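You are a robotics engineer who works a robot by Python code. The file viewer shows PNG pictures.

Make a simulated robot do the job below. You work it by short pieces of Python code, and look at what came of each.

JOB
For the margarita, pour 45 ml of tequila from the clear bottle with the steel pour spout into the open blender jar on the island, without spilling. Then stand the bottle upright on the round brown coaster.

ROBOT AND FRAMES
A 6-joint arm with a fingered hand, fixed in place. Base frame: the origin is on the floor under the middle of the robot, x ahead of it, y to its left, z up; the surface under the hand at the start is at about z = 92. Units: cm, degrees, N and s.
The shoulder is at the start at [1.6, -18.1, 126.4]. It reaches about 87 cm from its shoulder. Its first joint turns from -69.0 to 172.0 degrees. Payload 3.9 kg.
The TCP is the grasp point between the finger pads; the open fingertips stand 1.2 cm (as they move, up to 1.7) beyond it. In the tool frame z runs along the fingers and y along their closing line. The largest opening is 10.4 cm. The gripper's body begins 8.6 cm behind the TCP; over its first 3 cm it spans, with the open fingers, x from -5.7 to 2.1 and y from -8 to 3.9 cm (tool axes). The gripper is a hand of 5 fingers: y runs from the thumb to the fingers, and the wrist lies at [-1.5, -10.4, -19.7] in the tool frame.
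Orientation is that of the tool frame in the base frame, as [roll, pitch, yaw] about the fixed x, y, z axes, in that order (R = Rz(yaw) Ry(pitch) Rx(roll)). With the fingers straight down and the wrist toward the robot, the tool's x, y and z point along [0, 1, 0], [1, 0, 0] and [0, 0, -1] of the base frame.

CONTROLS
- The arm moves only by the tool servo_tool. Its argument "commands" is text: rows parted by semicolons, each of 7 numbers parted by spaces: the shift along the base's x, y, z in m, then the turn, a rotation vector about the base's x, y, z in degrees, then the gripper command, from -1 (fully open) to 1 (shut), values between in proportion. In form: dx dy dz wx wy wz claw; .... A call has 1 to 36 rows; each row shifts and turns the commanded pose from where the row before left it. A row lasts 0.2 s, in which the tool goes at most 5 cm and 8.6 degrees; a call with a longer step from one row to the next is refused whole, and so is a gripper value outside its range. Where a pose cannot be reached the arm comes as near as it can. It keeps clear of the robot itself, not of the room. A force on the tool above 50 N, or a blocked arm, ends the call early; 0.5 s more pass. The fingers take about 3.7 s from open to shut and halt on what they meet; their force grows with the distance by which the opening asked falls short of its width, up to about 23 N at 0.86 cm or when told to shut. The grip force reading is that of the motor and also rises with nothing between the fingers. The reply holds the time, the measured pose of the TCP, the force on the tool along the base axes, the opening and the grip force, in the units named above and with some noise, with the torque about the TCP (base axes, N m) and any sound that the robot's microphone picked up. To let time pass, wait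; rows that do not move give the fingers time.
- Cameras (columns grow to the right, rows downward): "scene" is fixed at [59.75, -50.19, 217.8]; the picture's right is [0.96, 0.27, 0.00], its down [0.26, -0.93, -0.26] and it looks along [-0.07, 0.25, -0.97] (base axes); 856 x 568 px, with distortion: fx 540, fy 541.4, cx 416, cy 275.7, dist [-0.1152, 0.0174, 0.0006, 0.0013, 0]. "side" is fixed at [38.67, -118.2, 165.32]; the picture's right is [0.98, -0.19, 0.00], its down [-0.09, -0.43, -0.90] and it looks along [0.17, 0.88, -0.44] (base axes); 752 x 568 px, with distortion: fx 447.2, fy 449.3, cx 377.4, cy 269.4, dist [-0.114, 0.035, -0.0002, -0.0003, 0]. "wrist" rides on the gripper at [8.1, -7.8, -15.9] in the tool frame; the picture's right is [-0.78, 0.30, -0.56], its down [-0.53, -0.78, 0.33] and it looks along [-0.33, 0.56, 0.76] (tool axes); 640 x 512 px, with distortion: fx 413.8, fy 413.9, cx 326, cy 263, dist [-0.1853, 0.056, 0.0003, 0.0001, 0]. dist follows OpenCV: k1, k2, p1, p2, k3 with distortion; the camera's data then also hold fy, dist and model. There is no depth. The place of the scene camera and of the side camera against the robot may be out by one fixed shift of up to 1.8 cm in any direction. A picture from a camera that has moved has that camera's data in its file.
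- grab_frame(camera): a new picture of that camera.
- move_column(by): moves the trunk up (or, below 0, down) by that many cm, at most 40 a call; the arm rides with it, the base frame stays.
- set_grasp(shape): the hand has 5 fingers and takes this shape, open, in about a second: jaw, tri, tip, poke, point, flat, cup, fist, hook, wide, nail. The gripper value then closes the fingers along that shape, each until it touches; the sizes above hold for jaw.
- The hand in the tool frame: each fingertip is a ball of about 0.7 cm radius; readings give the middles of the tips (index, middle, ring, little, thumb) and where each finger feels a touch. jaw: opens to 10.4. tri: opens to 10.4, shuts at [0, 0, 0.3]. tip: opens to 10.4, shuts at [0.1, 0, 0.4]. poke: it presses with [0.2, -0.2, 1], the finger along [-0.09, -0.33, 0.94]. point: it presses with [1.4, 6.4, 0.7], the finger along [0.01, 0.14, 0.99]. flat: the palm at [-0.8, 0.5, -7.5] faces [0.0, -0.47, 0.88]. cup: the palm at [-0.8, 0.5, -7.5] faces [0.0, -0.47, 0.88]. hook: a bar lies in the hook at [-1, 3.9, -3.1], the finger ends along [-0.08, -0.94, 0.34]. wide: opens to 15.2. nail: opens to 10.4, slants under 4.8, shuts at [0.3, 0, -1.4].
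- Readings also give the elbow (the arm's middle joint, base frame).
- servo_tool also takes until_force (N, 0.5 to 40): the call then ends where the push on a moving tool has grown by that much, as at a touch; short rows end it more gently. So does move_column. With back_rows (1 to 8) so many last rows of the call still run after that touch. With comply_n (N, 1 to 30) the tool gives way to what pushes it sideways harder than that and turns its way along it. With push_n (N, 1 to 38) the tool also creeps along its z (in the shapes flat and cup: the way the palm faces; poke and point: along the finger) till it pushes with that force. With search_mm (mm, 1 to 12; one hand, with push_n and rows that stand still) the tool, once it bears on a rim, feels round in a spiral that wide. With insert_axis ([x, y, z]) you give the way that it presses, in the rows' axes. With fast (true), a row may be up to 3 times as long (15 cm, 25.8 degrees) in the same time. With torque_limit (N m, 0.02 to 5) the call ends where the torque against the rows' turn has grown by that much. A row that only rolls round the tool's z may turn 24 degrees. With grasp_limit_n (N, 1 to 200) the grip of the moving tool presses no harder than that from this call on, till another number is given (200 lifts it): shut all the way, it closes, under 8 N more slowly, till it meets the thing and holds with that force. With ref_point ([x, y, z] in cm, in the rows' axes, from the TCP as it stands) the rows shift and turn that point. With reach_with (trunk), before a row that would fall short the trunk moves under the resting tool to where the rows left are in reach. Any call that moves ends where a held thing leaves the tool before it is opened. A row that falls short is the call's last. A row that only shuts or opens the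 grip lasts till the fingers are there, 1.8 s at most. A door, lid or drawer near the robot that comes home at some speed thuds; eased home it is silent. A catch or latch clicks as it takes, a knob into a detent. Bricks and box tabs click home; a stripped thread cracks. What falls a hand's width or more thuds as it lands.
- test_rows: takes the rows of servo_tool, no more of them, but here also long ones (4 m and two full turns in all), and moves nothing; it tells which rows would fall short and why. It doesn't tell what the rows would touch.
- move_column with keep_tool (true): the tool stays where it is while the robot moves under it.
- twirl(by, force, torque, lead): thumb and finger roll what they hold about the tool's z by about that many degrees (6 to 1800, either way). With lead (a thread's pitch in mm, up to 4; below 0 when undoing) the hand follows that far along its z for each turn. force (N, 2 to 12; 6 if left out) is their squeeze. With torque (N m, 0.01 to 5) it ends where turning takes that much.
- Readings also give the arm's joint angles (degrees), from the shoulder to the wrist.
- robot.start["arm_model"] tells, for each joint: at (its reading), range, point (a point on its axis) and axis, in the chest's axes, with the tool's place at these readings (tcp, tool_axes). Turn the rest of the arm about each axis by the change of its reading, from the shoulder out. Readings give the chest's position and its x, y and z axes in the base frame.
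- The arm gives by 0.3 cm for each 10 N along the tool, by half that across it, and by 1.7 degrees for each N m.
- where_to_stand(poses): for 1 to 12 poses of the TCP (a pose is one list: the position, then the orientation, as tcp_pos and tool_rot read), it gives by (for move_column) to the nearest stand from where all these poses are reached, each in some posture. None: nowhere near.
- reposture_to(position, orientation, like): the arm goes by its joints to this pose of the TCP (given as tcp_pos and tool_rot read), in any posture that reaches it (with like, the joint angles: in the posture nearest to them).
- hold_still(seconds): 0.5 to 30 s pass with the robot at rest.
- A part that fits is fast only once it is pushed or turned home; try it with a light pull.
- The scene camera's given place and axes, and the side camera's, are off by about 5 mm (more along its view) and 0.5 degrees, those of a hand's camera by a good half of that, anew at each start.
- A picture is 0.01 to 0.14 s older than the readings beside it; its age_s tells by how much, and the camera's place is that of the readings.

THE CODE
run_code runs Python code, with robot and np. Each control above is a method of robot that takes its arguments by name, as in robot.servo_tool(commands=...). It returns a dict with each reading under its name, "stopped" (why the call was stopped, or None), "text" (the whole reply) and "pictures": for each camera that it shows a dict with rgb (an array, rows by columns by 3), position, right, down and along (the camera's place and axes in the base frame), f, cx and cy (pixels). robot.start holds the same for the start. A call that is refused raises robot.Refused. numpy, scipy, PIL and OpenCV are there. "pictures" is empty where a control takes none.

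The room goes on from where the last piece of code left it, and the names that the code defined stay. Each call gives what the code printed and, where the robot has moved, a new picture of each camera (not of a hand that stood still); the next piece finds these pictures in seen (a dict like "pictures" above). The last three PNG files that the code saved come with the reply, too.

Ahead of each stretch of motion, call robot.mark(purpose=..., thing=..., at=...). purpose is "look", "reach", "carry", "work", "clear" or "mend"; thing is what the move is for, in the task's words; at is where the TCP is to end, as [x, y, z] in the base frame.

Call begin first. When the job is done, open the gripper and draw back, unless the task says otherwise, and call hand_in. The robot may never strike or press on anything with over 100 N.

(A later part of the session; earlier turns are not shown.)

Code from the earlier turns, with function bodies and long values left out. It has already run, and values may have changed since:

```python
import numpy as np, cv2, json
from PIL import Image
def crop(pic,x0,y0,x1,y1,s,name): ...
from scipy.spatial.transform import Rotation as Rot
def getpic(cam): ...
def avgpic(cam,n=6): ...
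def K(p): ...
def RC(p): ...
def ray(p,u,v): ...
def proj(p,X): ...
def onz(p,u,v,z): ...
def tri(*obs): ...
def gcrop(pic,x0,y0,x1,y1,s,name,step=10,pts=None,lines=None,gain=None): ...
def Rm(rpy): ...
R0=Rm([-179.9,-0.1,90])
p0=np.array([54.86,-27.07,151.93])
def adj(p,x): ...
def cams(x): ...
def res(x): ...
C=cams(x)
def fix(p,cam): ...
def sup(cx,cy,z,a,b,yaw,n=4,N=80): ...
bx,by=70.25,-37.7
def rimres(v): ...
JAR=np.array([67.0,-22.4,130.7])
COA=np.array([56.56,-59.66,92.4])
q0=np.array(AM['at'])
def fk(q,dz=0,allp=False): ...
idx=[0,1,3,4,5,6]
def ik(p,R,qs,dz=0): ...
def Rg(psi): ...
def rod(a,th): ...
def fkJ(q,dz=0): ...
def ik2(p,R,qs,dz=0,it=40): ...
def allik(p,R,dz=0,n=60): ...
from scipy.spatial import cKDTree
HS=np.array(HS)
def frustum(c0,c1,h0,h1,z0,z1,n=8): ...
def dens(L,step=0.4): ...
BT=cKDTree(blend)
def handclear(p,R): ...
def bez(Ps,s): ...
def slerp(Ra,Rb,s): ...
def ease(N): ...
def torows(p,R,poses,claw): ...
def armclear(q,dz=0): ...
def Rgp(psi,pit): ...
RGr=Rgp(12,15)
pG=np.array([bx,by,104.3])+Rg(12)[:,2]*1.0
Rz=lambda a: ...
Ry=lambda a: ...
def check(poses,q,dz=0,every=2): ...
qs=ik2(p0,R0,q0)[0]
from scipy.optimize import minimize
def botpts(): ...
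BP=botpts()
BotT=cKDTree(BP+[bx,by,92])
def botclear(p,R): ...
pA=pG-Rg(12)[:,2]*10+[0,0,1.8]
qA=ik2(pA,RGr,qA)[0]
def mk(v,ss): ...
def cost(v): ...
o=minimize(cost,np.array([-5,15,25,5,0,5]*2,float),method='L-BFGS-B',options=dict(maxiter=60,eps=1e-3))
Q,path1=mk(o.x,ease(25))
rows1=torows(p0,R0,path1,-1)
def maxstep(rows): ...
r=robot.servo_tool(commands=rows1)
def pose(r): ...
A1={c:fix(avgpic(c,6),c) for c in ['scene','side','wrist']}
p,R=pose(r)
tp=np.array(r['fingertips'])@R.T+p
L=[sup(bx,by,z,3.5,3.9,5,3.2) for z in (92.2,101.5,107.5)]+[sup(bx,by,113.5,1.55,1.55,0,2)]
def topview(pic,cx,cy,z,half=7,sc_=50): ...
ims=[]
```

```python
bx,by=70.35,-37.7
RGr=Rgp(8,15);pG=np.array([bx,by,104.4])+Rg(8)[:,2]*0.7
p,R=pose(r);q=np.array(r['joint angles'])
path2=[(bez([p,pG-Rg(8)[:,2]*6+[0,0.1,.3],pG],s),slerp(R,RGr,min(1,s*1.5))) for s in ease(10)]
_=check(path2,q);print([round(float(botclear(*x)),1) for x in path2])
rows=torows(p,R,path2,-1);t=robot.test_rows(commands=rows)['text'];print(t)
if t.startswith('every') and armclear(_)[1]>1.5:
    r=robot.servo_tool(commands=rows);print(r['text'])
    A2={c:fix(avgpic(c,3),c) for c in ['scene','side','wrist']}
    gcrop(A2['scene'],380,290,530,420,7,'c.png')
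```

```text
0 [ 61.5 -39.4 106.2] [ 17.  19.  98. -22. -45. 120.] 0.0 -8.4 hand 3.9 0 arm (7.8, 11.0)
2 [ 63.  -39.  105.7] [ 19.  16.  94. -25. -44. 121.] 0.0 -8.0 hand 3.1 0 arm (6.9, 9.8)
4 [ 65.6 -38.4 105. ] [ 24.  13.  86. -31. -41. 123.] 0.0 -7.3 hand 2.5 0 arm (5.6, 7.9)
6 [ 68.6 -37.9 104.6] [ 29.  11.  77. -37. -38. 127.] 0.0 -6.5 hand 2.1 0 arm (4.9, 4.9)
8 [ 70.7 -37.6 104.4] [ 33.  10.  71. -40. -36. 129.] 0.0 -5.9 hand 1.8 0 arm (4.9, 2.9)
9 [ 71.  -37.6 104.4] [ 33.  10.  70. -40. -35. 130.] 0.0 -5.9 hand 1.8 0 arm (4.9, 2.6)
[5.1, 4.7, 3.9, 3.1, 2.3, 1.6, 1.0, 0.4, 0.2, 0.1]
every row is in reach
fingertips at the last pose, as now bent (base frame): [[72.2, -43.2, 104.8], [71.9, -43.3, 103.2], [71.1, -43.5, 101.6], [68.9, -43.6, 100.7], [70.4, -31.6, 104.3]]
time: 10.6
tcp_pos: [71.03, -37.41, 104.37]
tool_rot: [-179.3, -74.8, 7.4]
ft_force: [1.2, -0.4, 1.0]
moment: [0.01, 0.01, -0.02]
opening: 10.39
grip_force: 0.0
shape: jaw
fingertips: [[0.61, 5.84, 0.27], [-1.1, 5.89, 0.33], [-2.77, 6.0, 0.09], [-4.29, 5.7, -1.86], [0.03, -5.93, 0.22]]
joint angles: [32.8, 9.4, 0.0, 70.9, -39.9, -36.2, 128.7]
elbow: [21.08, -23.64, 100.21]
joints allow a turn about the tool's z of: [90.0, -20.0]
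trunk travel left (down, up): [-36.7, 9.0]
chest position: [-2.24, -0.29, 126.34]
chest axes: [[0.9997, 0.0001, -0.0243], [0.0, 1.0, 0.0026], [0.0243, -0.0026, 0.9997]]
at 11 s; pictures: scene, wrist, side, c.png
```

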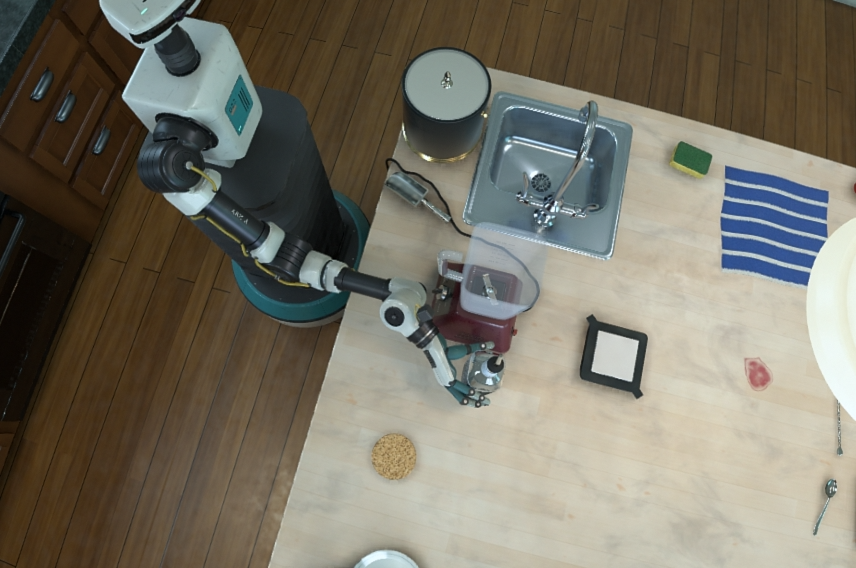

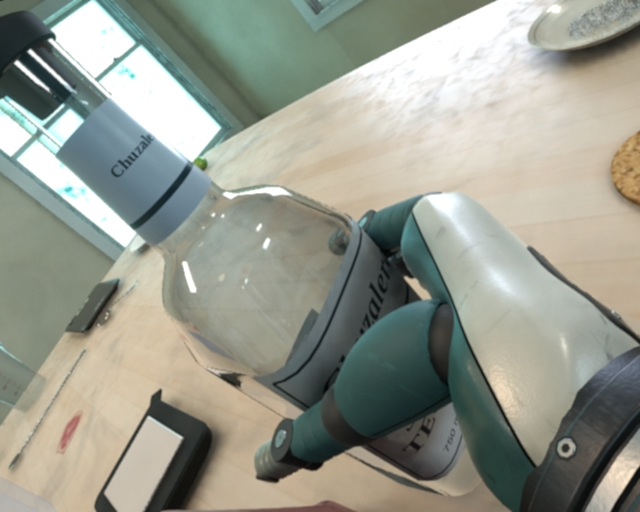

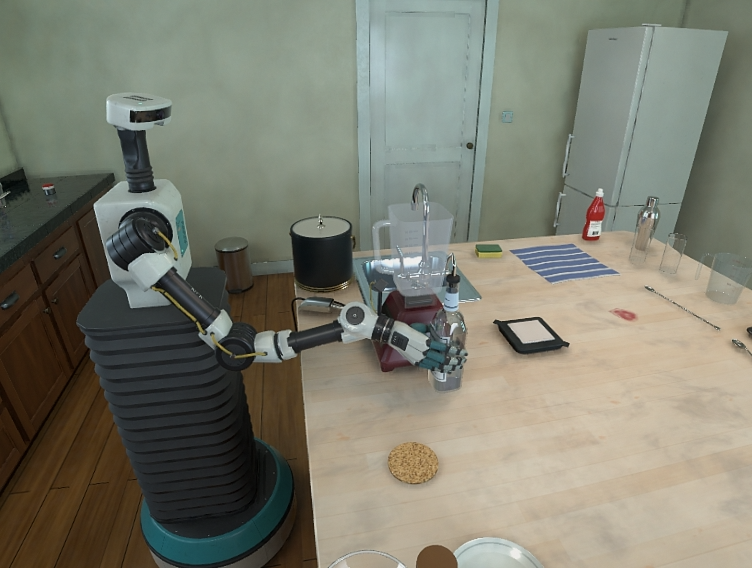

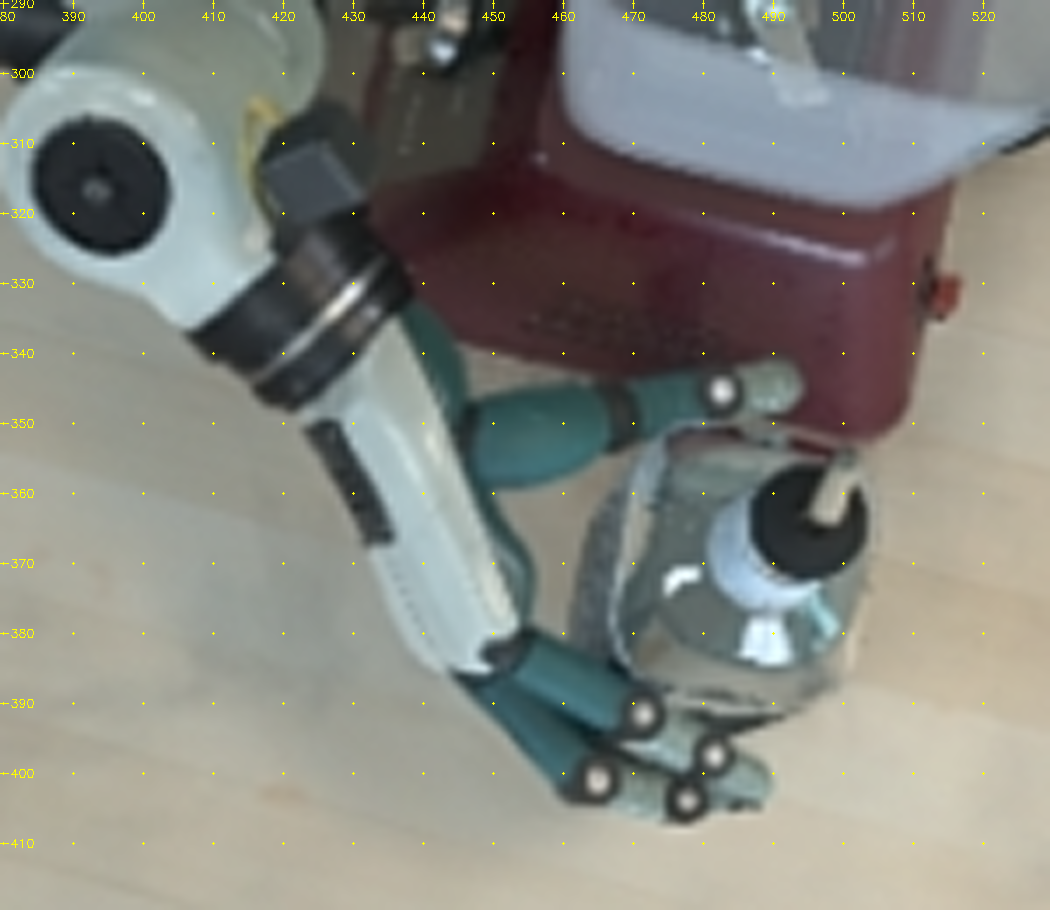

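```python
r=robot.servo_tool(commands='0 -0.0015 0 0 0 0 1; 0 0 0 0 0 0 1; 0 0 0 0 0 0 1; 0 0 0 0 0 0 1; 0 0 0 0 0 0 1; 0 0 0 0 0 0 1; 0 0 0 0 0 0 1');print(r['text'])
A3={c:fix(avgpic(c,4),c) for c in ['scene','side','wrist']}
gcrop(A3['scene'],380,290,530,420,7,'c.png')
gcrop(A3['side'],380,240,490,400,7,'b.png')
rG=r
```

```text
time: 12.4
tcp_pos: [71.06, -37.54, 104.32]
tool_rot: [-179.9, -74.9, 8.0]
ft_force: [-0.8, 0.0, -0.7]
mean force: [-0.01, -0.07, 0.16]
moment: [-0.22, -0.05, -0.07]
opening: 7.6
grip_force: 22.7
shape: jaw
fingertips: [[0.62, 4.09, 0.34], [-1.08, 4.32, 0.42], [-2.78, 4.37, -0.01], [-4.36, 4.22, -1.33], [0.02, -4.33, 0.39]]
touch: [[0.63, 3.76, 0.41], [-1.11, 3.74, 0.35], [-2.82, 3.82, 0.05], [-4.29, 3.63, -1.81], [0.14, -3.83, -3.23]]
joint angles: [32.8, 9.5, 0.0, 70.7, -40.1, -36.0, 128.9]
elbow: [21.32, -23.74, 100.22]
joints allow a turn about the tool's z of: [90.0, -20.0]
trunk travel left (down, up): [-36.7, 9.0]
chest position: [-2.26, -0.25, 126.34]
chest axes: [[0.9997, 0.0001, -0.0241], [-0.0001, 1.0, 0.0023], [0.0241, -0.0023, 0.9997]]
at 12 s; pictures: scene, wrist, side, c.png, b.png
```

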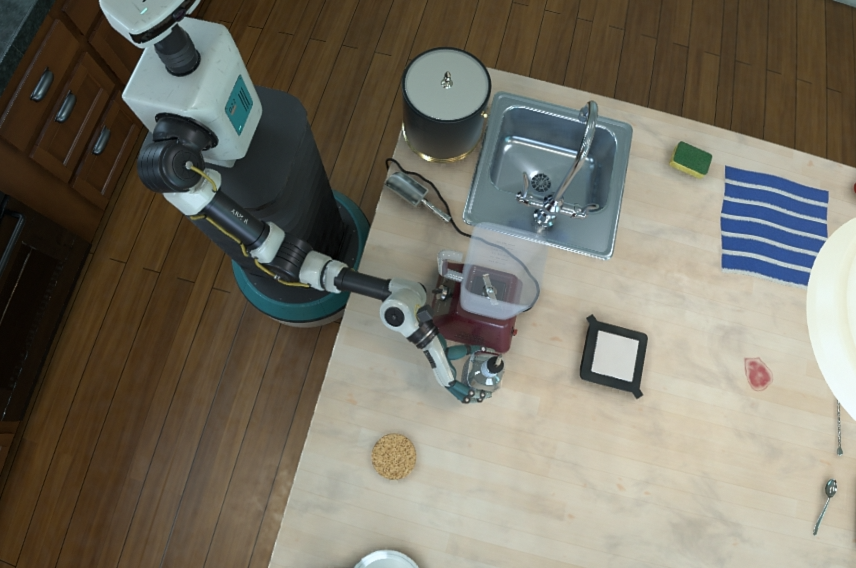

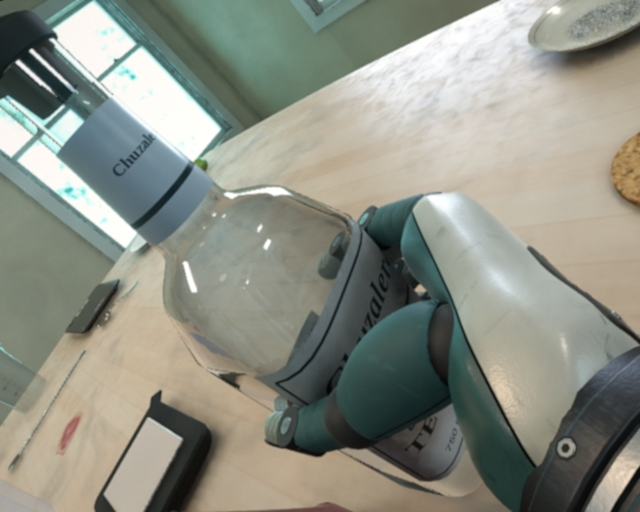

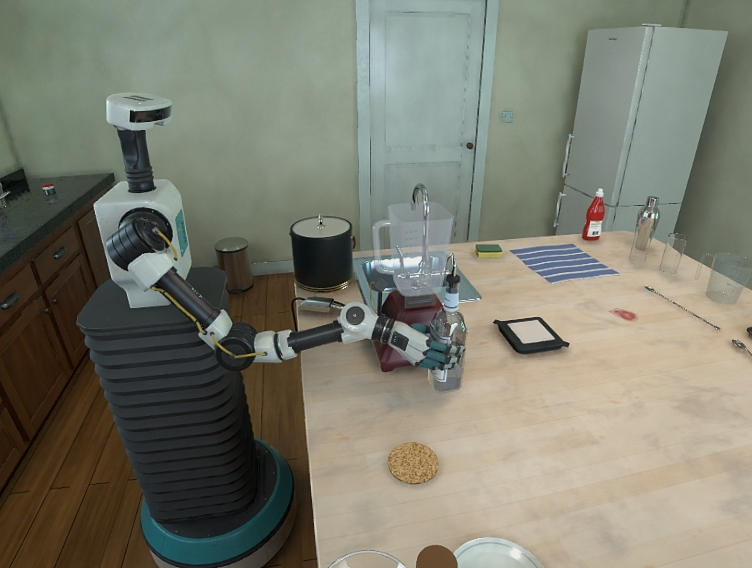

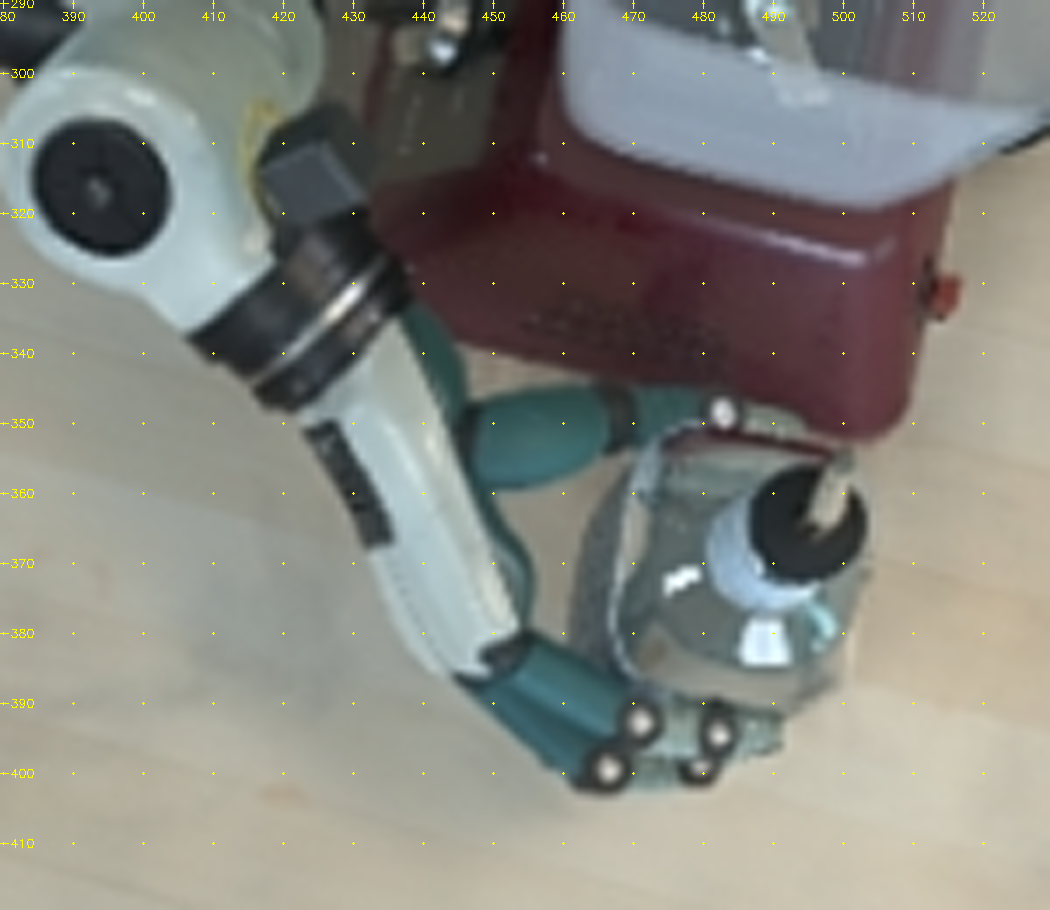

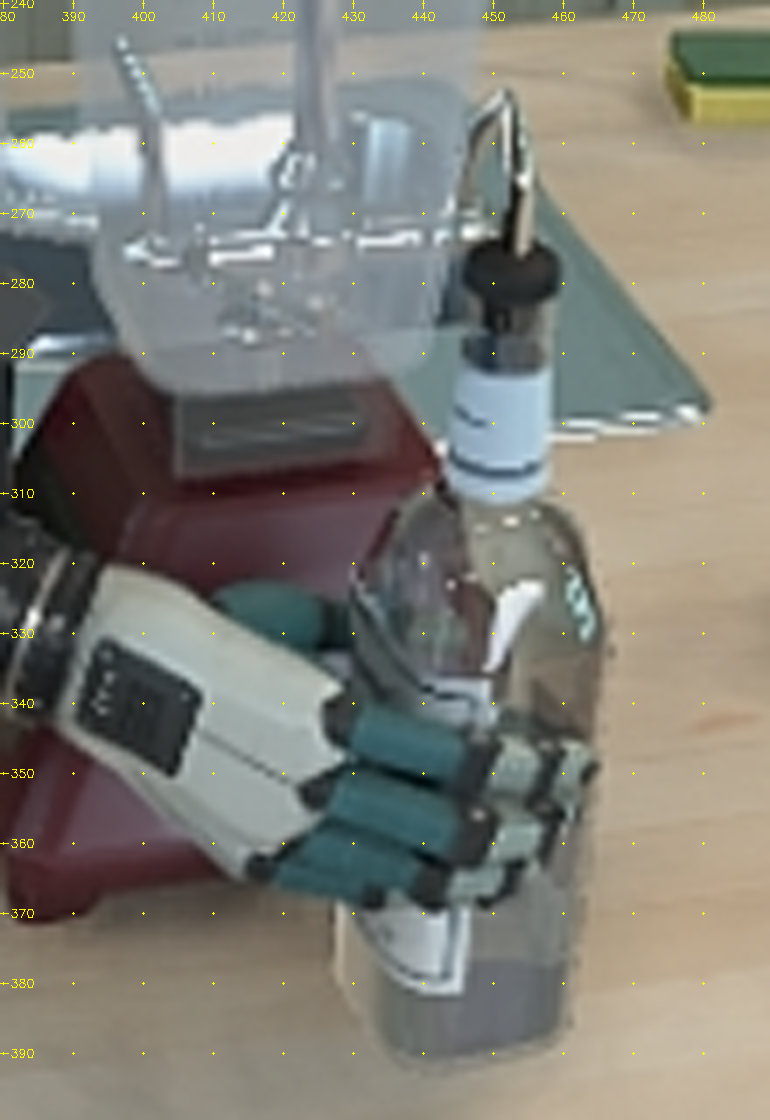

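```python
pG,RGr=pose(rG)
robot.mark(purpose='carry',thing='tequila bottle to the open blender jar',at=[62,-46,129])
p,R=pose(r)
path=[(p+np.array([-0.3,-0.8,3.0])*s,R) for s in ease(6)]
r=robot.servo_tool(commands=torows(p,R,path,1));print(r['text'])
for i in range(3):
    h=robot.hold_still(seconds=3);print(h['time'],h['mean force'],h['moment'],h['opening'],h['touch'])
r=h
A4={c:fix(avgpic(c,4),c) for c in ['scene','side','wrist']}
Image.fromarray(cv2.resize(((A3['wrist']['rgb'].astype(int)+A4['wrist']['rgb'])//2).astype(np.uint8),None,fx=1.5,fy=1.5)).save('a.png')
```

```text
time: 14.2
tcp_pos: [70.65, -38.51, 107.39]
tool_rot: [179.7, -75.3, 8.4]
ft_force: [-0.3, 1.1, -8.2]
moment: [0.0, -0.06, -0.02]
opening: 7.31
grip_force: 22.6
shape: jaw
fingertips: [[0.53, 4.13, 0.37], [-1.18, 4.13, 0.38], [-2.81, 4.24, 0.02], [-4.31, 4.02, -1.26], [-0.05, -4.4, 0.34]]
touch: [[0.49, 3.78, 0.36], [-1.16, 3.69, 0.42], [-2.87, 3.67, -0.04], [-4.33, 3.4, -1.61], [-0.06, -4.0, -0.24]]
joint angles: [33.8, 10.6, 0.0, 75.5, -34.8, -39.9, 123.3]
elbow: [22.0, -24.38, 100.26]
joints allow a turn about the tool's z of: [90.0, -30.0]
trunk travel left (down, up): [-36.7, 9.0]
chest position: [-2.19, -0.47, 126.2]
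chest axes: [[0.9997, 0.0001, -0.0255], [0.0, 1.0, 0.0033], [0.0255, -0.0033, 0.9997]]
17.2 [0.02, 0.03, -8.58] [0.03, -0.04, 0.03] 7.34 [[0.53, 3.73, 0.39], [-1.23, 3.73, 0.45], [-2.84, 3.71, 0.05], [-4.35, 3.53, -1.55], [-0.08, -3.98, -0.26]]
20.2 [0.07, 0.03, -8.52] [-0.01, -0.08, 0.02] 7.34 [[0.44, 3.66, 0.35], [-1.18, 3.58, 0.36], [-2.8, 3.66, 0.04], [-4.43, 3.42, -1.47], [-0.04, -3.99, -0.21]]
23.2 [0.05, 0.1, -8.57] [-0.03, -0.08, -0.01] 7.34 [[0.51, 3.59, 0.4], [-1.17, 3.61, 0.37], [-2.84, 3.68, 0.03], [-4.35, 3.47, -1.41], [-0.15, -4.02, -0.44]]
at 23 s; pictures: scene, wrist, side, a.png
```

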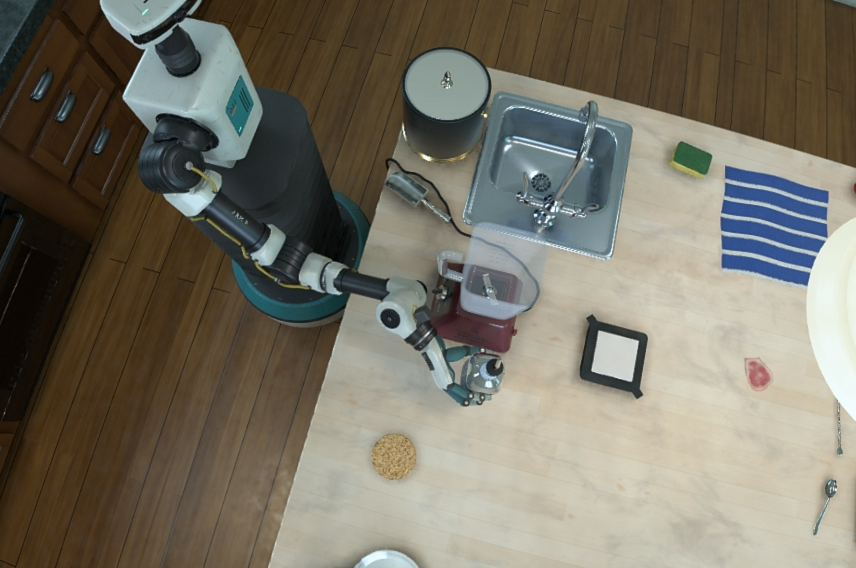

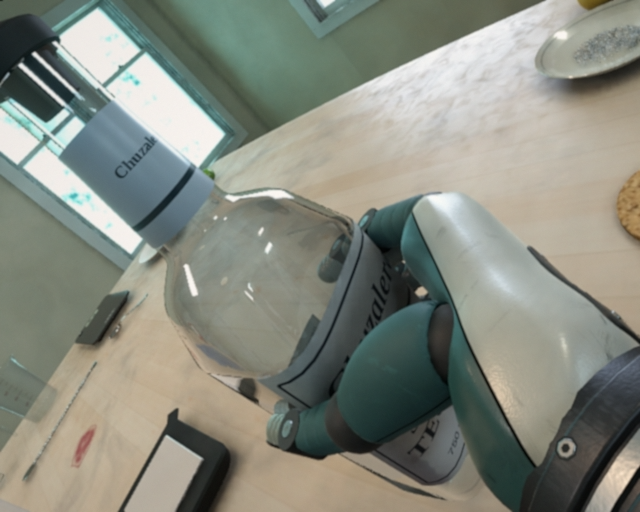

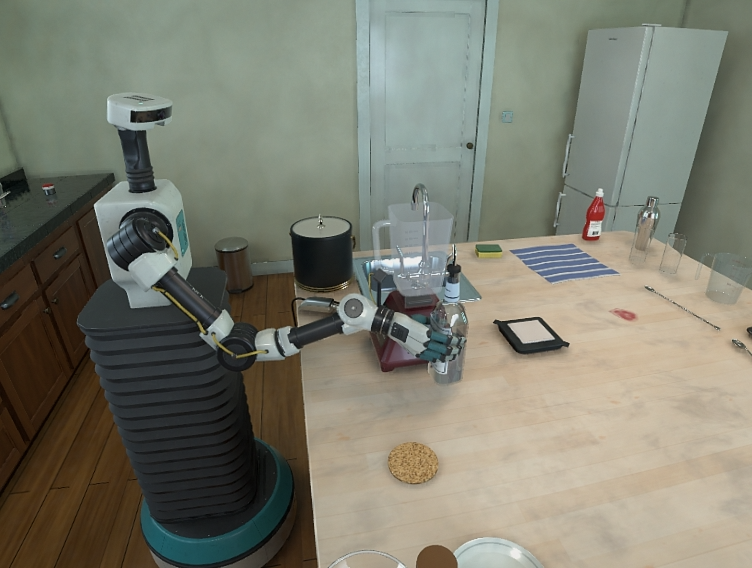

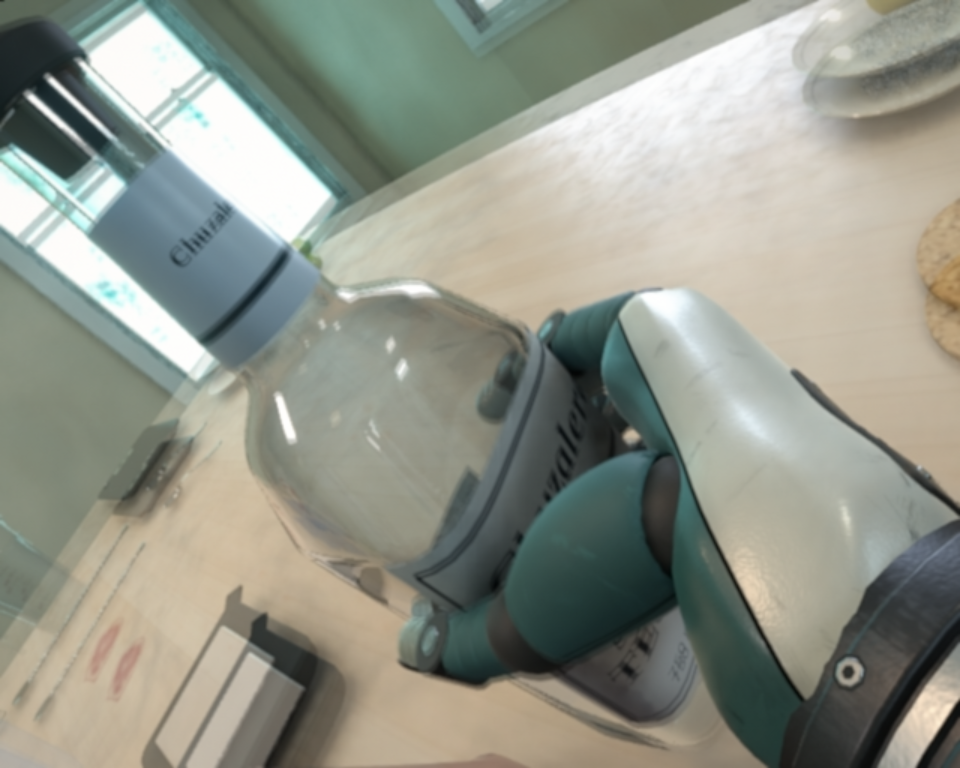

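```python
BP=botpts()
BPt=(BP+[bx,by,91.9]-pG)@RGr           # bottle points in tool frame
tipT=RGr.T@(np.array([70.05,-36.68,125.9])-pG)
H=80
def Rtilt(th,h=H): return Rz(h)@Ry(th)@Rz(-h)@RGr
def bclear(p,R): return float(round(BT.query(BPt@R.T+p)[0].min(),1))
def pourpose(th,back=2.6,z=None):
    if z is None: z=np.interp(th,[70,100],[135.6,133.8])
    R=Rtilt(th);return np.array([JAR[0],JAR[1],z])-Rz(H)[:,0]*back-R@tipT,R
p,R=pose(r);q=np.array(r['joint angles'])
pE,RE=pourpose(72);print(pE)
path3=[(bez([p,p+[-2,-5,8],pE+[0,-5,0],pE],s),slerp(R,RE,s**1.5)) for s in ease(24)]
qE=check(path3,q);print([bclear(*x) for x in path3])
print([(x[0]+x[1]@tipT).round(1).tolist() for x in path3[::2]])
rows3=torows(p,R,path3,1);print(maxstep(rows3),robot.test_rows(commands=rows3)['text'])
pp=[pourpose(t) for t in range(75,131,5)];_=check(pp,qE);print([bclear(*x) for x in pp])
print(robot.test_rows(commands=torows(p,R,path3+pp,1))['text'])
```

```text
[ 64.07517224 -45.57551716 129.45009527]
0 [ 70.6 -38.6 107.5] [ 34.  11.  74. -34. -39. 124.] 0.0 -6.7 hand 3.2 0 arm (6.6, 3.1)
2 [ 70.4 -39.1 108.4] [ 34.  12.  76. -33. -40. 122.] 0.0 -7.0 hand 3.9 0 arm (7.0, 2.7)
4 [ 69.9 -40.2 110.3] [ 35.  14.  78. -30. -42. 118.] 0.0 -7.5 hand 5.1 19 arm (7.9, 1.8)
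6 [ 69.2 -41.7 112.9] [ 36.  16.  81. -27. -44. 112.] 0.0 -8.0 hand 5.8 19 arm (9.0, 1.7)
8 [ 68.2 -43.4 116.2] [ 37.  19.  84. -25. -47. 105.] 0.0 -8.5 hand 6.5 19 arm (10.3, 3.0)
10 [ 67.1 -45.1 119.7] [ 38.  22.  87. -23. -48.  97.] 0.0 -8.9 hand 7.0 19 arm (11.5, 4.5)
12 [ 66.1 -46.4 123.1] [ 39.  24.  89. -22. -48.  88.] 0.0 -9.0 hand 7.4 19 arm (12.6, 5.9)
14 [ 65.2 -47.1 125.9] [ 40.  26.  91. -22. -47.  78.] 0.0 -8.8 hand 7.7 19 arm (13.3, 6.9)
16 [ 64.6 -47.3 127.8] [ 41.  27.  92. -22. -45.  69.] 0.0 -8.4 hand 7.4 19 arm (13.7, 7.4)
18 [ 64.2 -46.8 128.9] [ 41.  28.  93. -23. -42.  61.] 0.0 -7.9 hand 6.2 19 arm (13.8, 7.5)
20 [ 64.1 -46.2 129.4] [ 40.  27.  94. -24. -40.  55.] 0.0 -7.4 hand 5.1 19 arm (13.7, 7.3)
22 [ 64.1 -45.7 129.4] [ 40.  27.  94. -25. -38.  52.] 0.0 -7.1 hand 4.4 19 arm (13.5, 7.1)
23 [ 64.1 -45.6 129.5] [ 40.  27.  94. -25. -38.  51.] 0.0 -7.1 hand 4.3 19 arm (13.5, 7.0)
[4.1, 4.4, 4.9, 5.7, 6.7, 7.9, 9.4, 9.6, 9.6, 9.8, 9.9, 10.0, 9.9, 9.8, 9.4, 8.9, 8.1, 7.2, 6.2, 5.1, 4.2, 3.4, 2.9, 2.8]
[[69.4, -37.7, 129.1], [69.2, -38.0, 130.0], [68.9, -38.4, 131.8], [68.4, -38.4, 134.3], [67.9, -37.8, 137.0], [67.3, -36.7, 139.6], [66.9, -34.9, 141.3], [66.5, -32.6, 141.8], [66.4, -30.1, 140.9], [66.4, -27.8, 139.1], [66.5, -26.1, 137.0], [66.5, -25.1, 135.7]]
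(np.float64(2.0185740016159923), np.float64(5.221811371545318)) every row is in reach
fingertips at the last pose, as now bent (base frame): [[65.7, -46.6, 133.0], [65.0, -48.1, 132.7], [64.0, -49.4, 132.5], [62.3, -50.3, 132.5], [63.2, -44.2, 125.2]]
0 [ 64.  -45.9 130.4] [ 40.  27.  94. -24. -37.  48.] 0.0 -7.0 hand 4.6 19 arm (13.8, 7.3)
2 [ 63.9 -46.4 133.5] [ 43.  29.  94. -18. -35.  34.] 0.0 -7.1 hand 5.5 19 arm (14.7, 8.0)
4 [ 64.  -46.3 136.6] [ 47.  29.  94. -11. -35.  18.] 0.0 -7.5 hand 6.3 19 arm (15.1, 8.2)
6 [ 64.1 -45.5 140. ] [ 52.  28.  95.  -3. -36.  -0.] 0.0 -8.3 hand 7.1 19 arm (15.7, 8.8)
8 [ 64.3 -44.1 143.5] [ 57.  26.  95.   4. -39. -18.] 0.0 -9.2 hand 7.9 19 arm (16.6, 10.3)
10 [ 64.7 -42.2 146.7] [ 62.  24.  95.  10. -43. -34.] 0.0 -9.9 hand 8.7 19 arm (18.0, 12.4)
11 [ 64.9 -41.  148.2] [ 65.  22.  94.  12. -45. -42.] 0.0 -10.1 hand 9.1 19 arm (18.7, 13.2)
[2.8, 3.0, 3.1, 3.3, 3.4, 3.6, 4.0, 4.4, 4.6, 4.6, 4.6, 4.6]
every row is in reach
fingertips at the last pose, as now bent (base frame): [[67.1, -38.7, 150.7], [66.5, -39.7, 151.9], [65.6, -40.5, 153.0], [64.0, -40.9, 154.1], [63.3, -43.7, 144.9]]
at 23 s; pictures: scene, wrist, side
```

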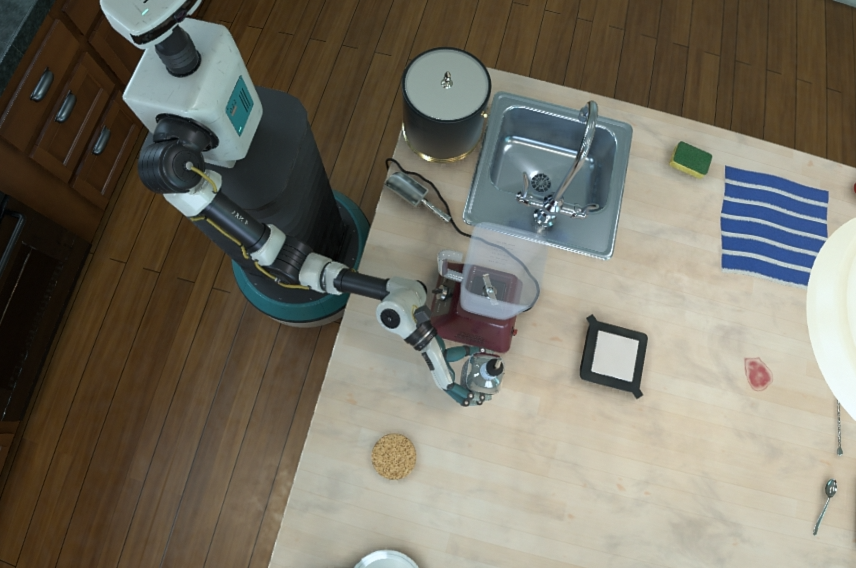

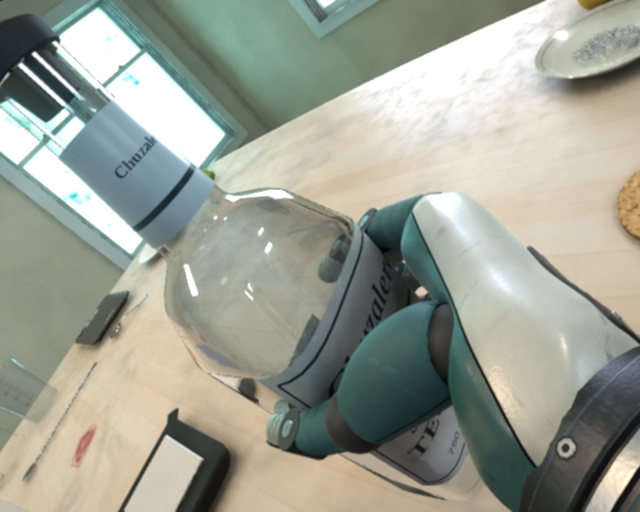

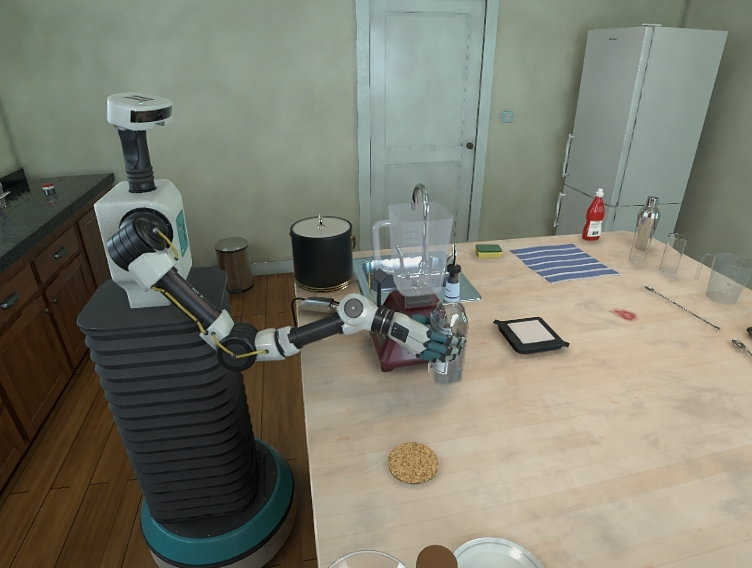

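```python
pE,RE=pourpose(70,z=136)
path3=[(bez([p,p+[-4.5,-6,7],pE+[0,-4,0],pE],s),slerp(R,RE,s**1.5)) for s in ease(24)]
qq=q.copy();ac=[]
for x in path3: qq=ik2(*x,qq)[0];ac.append(armclear(qq)[1])
print(ac,min(bclear(*x) for x in path3))
rows3=torows(p,R,path3,1);t=robot.test_rows(commands=rows3)['text']
assert t.startswith('every') and min(ac)>2.7
robot.mark(purpose='carry',thing='tequila bottle to the open blender jar',at=[float(x) for x in pE.round(1)])
r=robot.servo_tool(commands=rows3);print(r['text'])
A5={c:fix(avgpic(c,4),c) for c in ['scene','side','wrist']}
p,R=pose(r);tip=p+R@tipT;print(pE,tip)
rim=sup(*JAR,6.46,6.46,2.4,6)
gcrop(A5['side'],350,150,490,310,7,'a.png',pts=[tip],lines=[rim])
gcrop(A5['scene'],400,200,560,480,4,'b.png',pts=[tip],lines=[rim])
```

```text
[3.2, 3.2, 2.9, 2.7, 2.5, 2.4, 2.6, 3.2, 3.9, 4.6, 5.2, 5.8, 6.3, 6.6, 6.9, 7.1, 7.1, 7.2, 7.1, 7.0, 6.9, 6.8, 6.8, 6.8] 3.1
Traceback (most recent call last):
  File "code23", line 8, in <module>
    assert t.startswith('every') and min(ac)>2.7
           ^^^^^^^^^^^^^^^^^^^^^^^^^^^^^^^^^^^^^
AssertionError
at 23 s; pictures: scene, wrist, side
```

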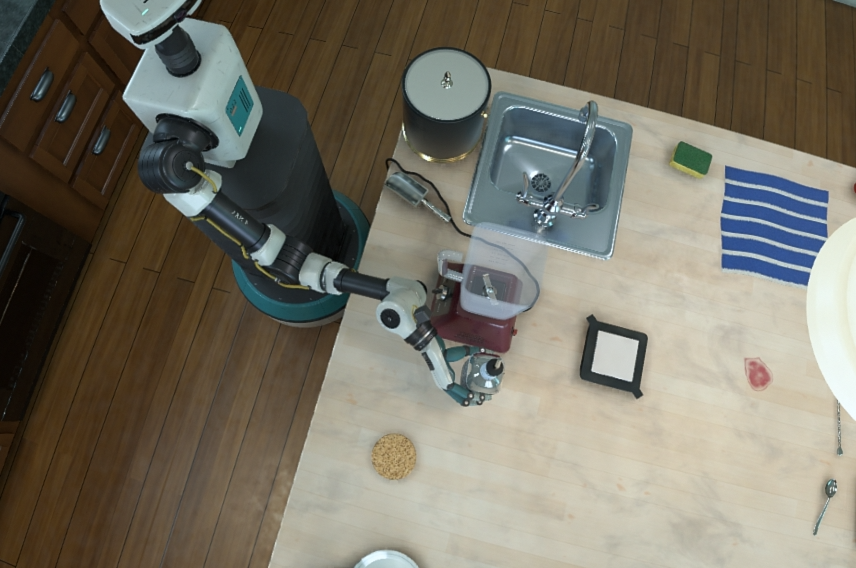

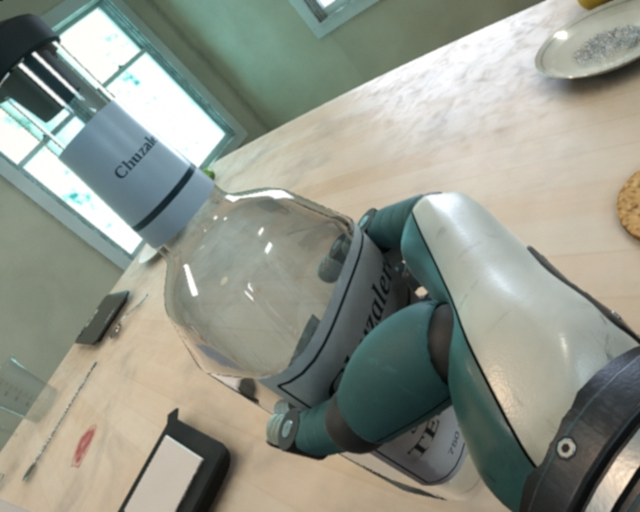

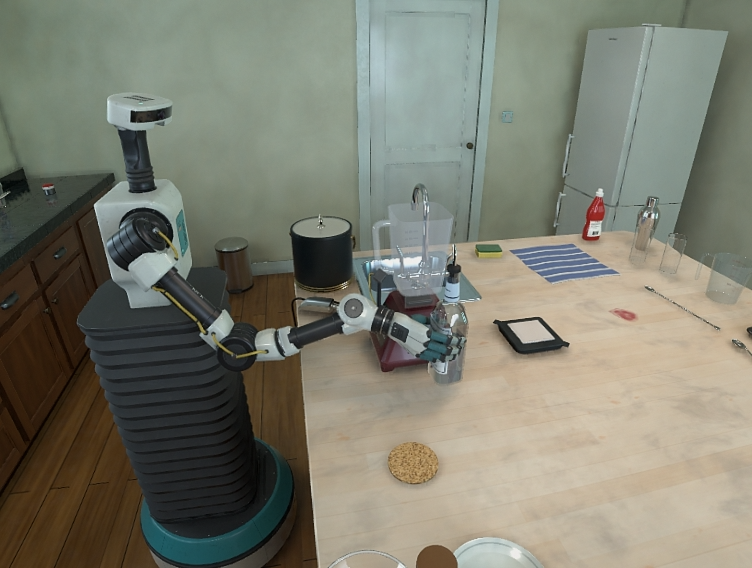

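```python
path3=[(bez([p,p+[-5.5,-6,5],pE+[0,-4,-1],pE],s),slerp(R,RE,s**1.5)) for s in ease(24)]
qq=q.copy();ac=[]
for x in path3: qq=ik2(*x,qq)[0];ac.append(armclear(qq)[1])
print(ac,min(bclear(*x) for x in path3))
rows3=torows(p,R,path3,1);t=robot.test_rows(commands=rows3)['text']
assert t.startswith('every') and min(ac)>2.7
robot.mark(purpose='carry',thing='tequila bottle to the open blender jar',at=[float(x) for x in pE.round(1)])
r=robot.servo_tool(commands=rows3);print(r['text'])
A5={c:fix(avgpic(c,4),c) for c in ['scene','side','wrist']}
p,R=pose(r);tip=p+R@tipT;print(pE,tip)
rim=sup(*JAR,6.46,6.46,2.4,6)
gcrop(A5['side'],350,150,490,310,7,'a.png',pts=[tip],lines=[rim])
gcrop(A5['scene'],400,200,560,480,4,'b.png',pts=[tip],lines=[rim])
```

```text
[3.2, 3.3, 3.2, 3.1, 3.1, 3.1, 3.3, 3.7, 4.3, 5.0, 5.6, 6.2, 6.6, 6.9, 7.1, 7.2, 7.3, 7.2, 7.2, 7.1, 7.0, 6.9, 6.8, 6.8] 3.1
time: 29.2
tcp_pos: [64.11, -45.3, 129.09]
tool_rot: [112.3, -14.7, 64.8]
ft_force: [-0.6, -0.1, -8.1]
moment: [0.26, -0.12, -0.02]
opening: 7.14
grip_force: 23.2
shape: jaw
fingertips: [[0.42, 3.82, 0.46], [-1.01, 3.92, 0.51], [-2.64, 3.87, -0.12], [-4.16, 3.68, -1.18], [-0.03, -4.73, 0.37]]
touch: [[0.54, 3.42, 0.45], [-0.96, 3.43, 0.44], [-2.66, 3.48, -0.06], -, [-0.06, -4.24, -0.3]]
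joint angles: [39.7, 25.2, 0.0, 95.1, -26.4, -39.6, 52.5]
elbow: [22.45, -32.26, 105.01]
joints allow a turn about the tool's z of: [150.0, -190.0]
trunk travel left (down, up): [-36.7, 9.0]
chest position: [-2.01, -0.57, 126.3]
chest axes: [[0.9997, 0.0001, -0.0253], [0.0, 1.0, 0.004], [0.0253, -0.004, 0.9997]]
[ 64.11390787 -45.35583648 129.25025589] [ 66.67033331 -24.90546477 135.79549968]
at 29 s; pictures: scene, wrist, side, a.png, b.png
```

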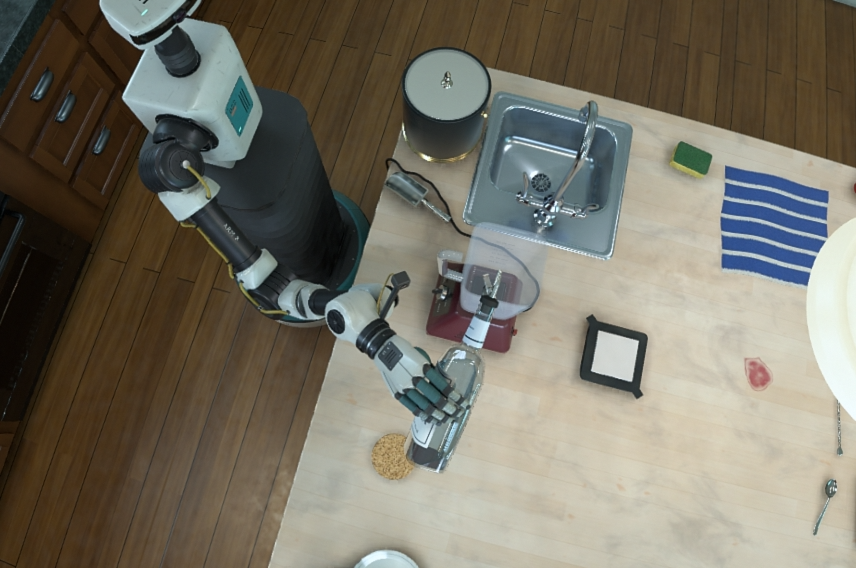

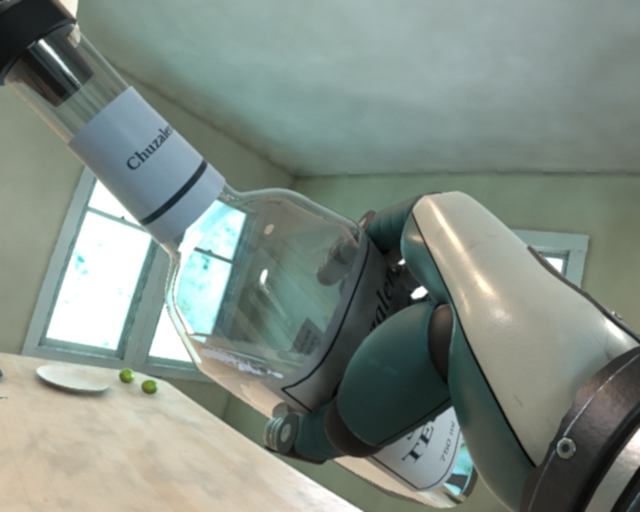

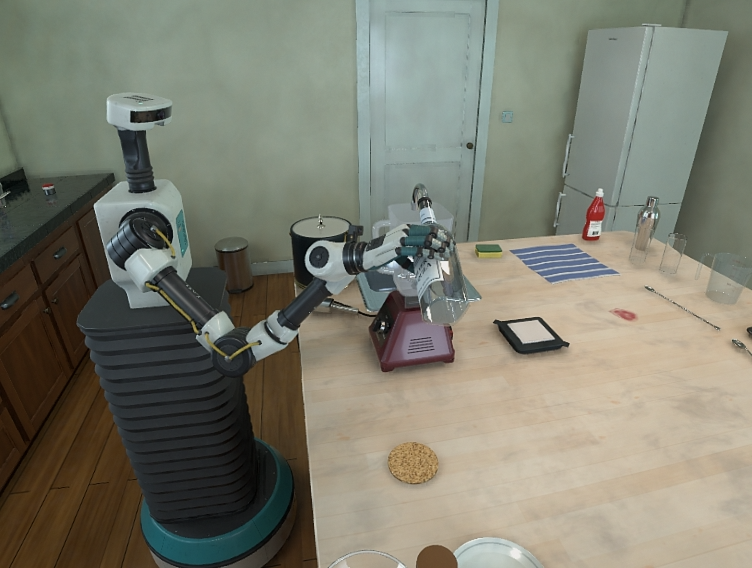

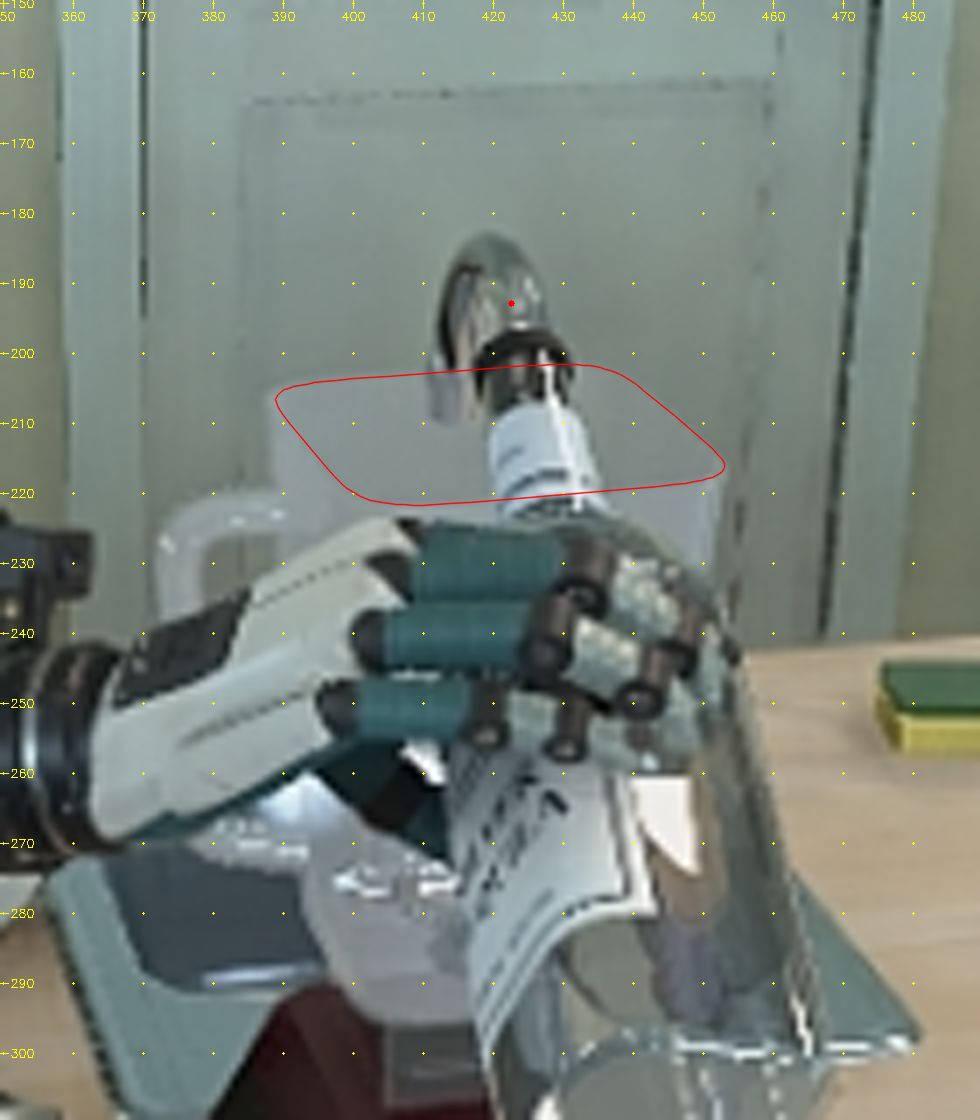

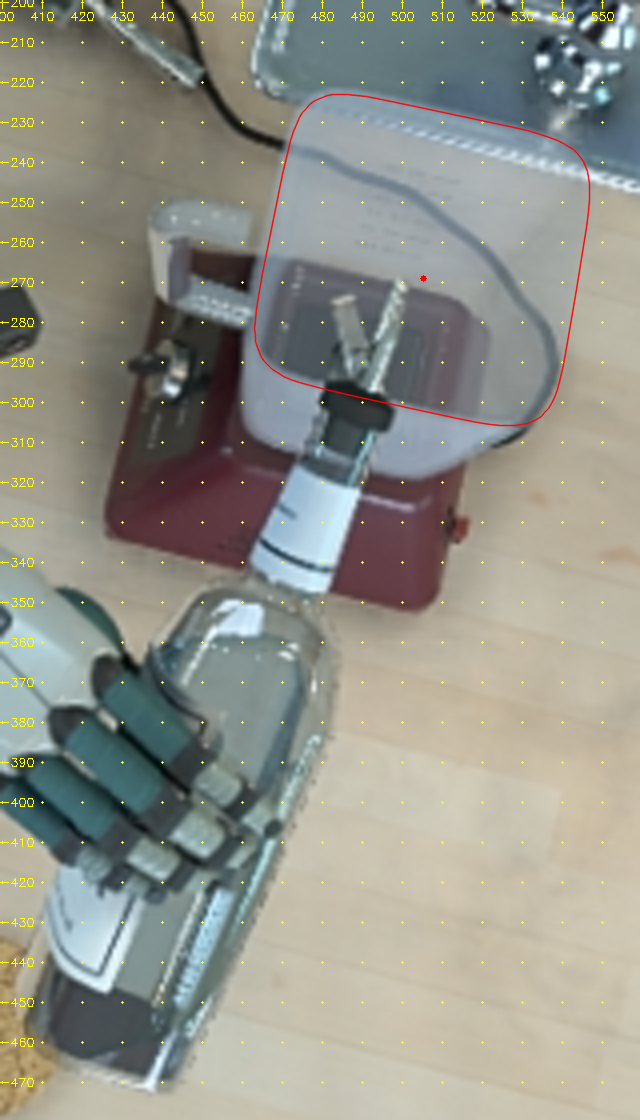

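```python
print('cap',tri((A5['scene'],489,301),(A5['side'],424.5,203)),'model',p+R@RGr.T@(np.array([bx,by,120.3])-pG))
print('tip',tri((A5['scene'],499.5,269.5),(A5['side'],420.5,191)))
W=[]
for i in range(3):
    h=robot.hold_still(seconds=8);W.append(h['mean force']);print(h['time'],h['mean force'],h['moment'],h['opening'],h['tcp_pos'],h['tool_rot'])
r=h
A6={c:fix(avgpic(c,4),c) for c in ['scene','side','wrist']}
def shift(a,b,box):
    x0,y0,x1,y1=box;g=lambda p:cv2.cvtColor(p['rgb'],cv2.COLOR_RGB2GRAY)
    m=cv2.matchTemplate(g(b),g(a)[y0:y1,x0:x1],cv2.TM_CCOEFF_NORMED);_,v,_,l=cv2.minMaxLoc(m);return l[0]-x0,l[1]-y0,round(v,2)
print(shift(A5['wrist'],A6['wrist'],(122,122,172,175)),shift(A5['wrist'],A6['wrist'],(400,425,455,470)))
gcrop(A6['scene'],450,210,560,350,7,'b.png')
```

```text
cap (array([ 65.41, -30.42, 135.26]), [0.05, 0.05]) model [ 66.12793953 -30.48944726 134.78785465]
tip (array([ 65.85, -25.46, 136.45]), [0.13, 0.13])
37.2 [-0.06, 0.03, -8.54] [0.26, -0.1, -0.02] 7.05 [64.11, -45.29, 129.09] [112.3, -14.7, 64.8]
45.2 [-0.09, -0.03, -8.56] [0.24, -0.1, 0.03] 7.07 [64.11, -45.29, 129.09] [112.3, -14.7, 64.8]
53.2 [-0.08, -0.03, -8.49] [0.27, -0.08, -0.02] 7.09 [64.11, -45.29, 129.09] [112.3, -14.7, 64.8]
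(3, -3, 0.98) (-1, 1, 0.99)
at 53 s; pictures: scene, wrist, side, b.png
```

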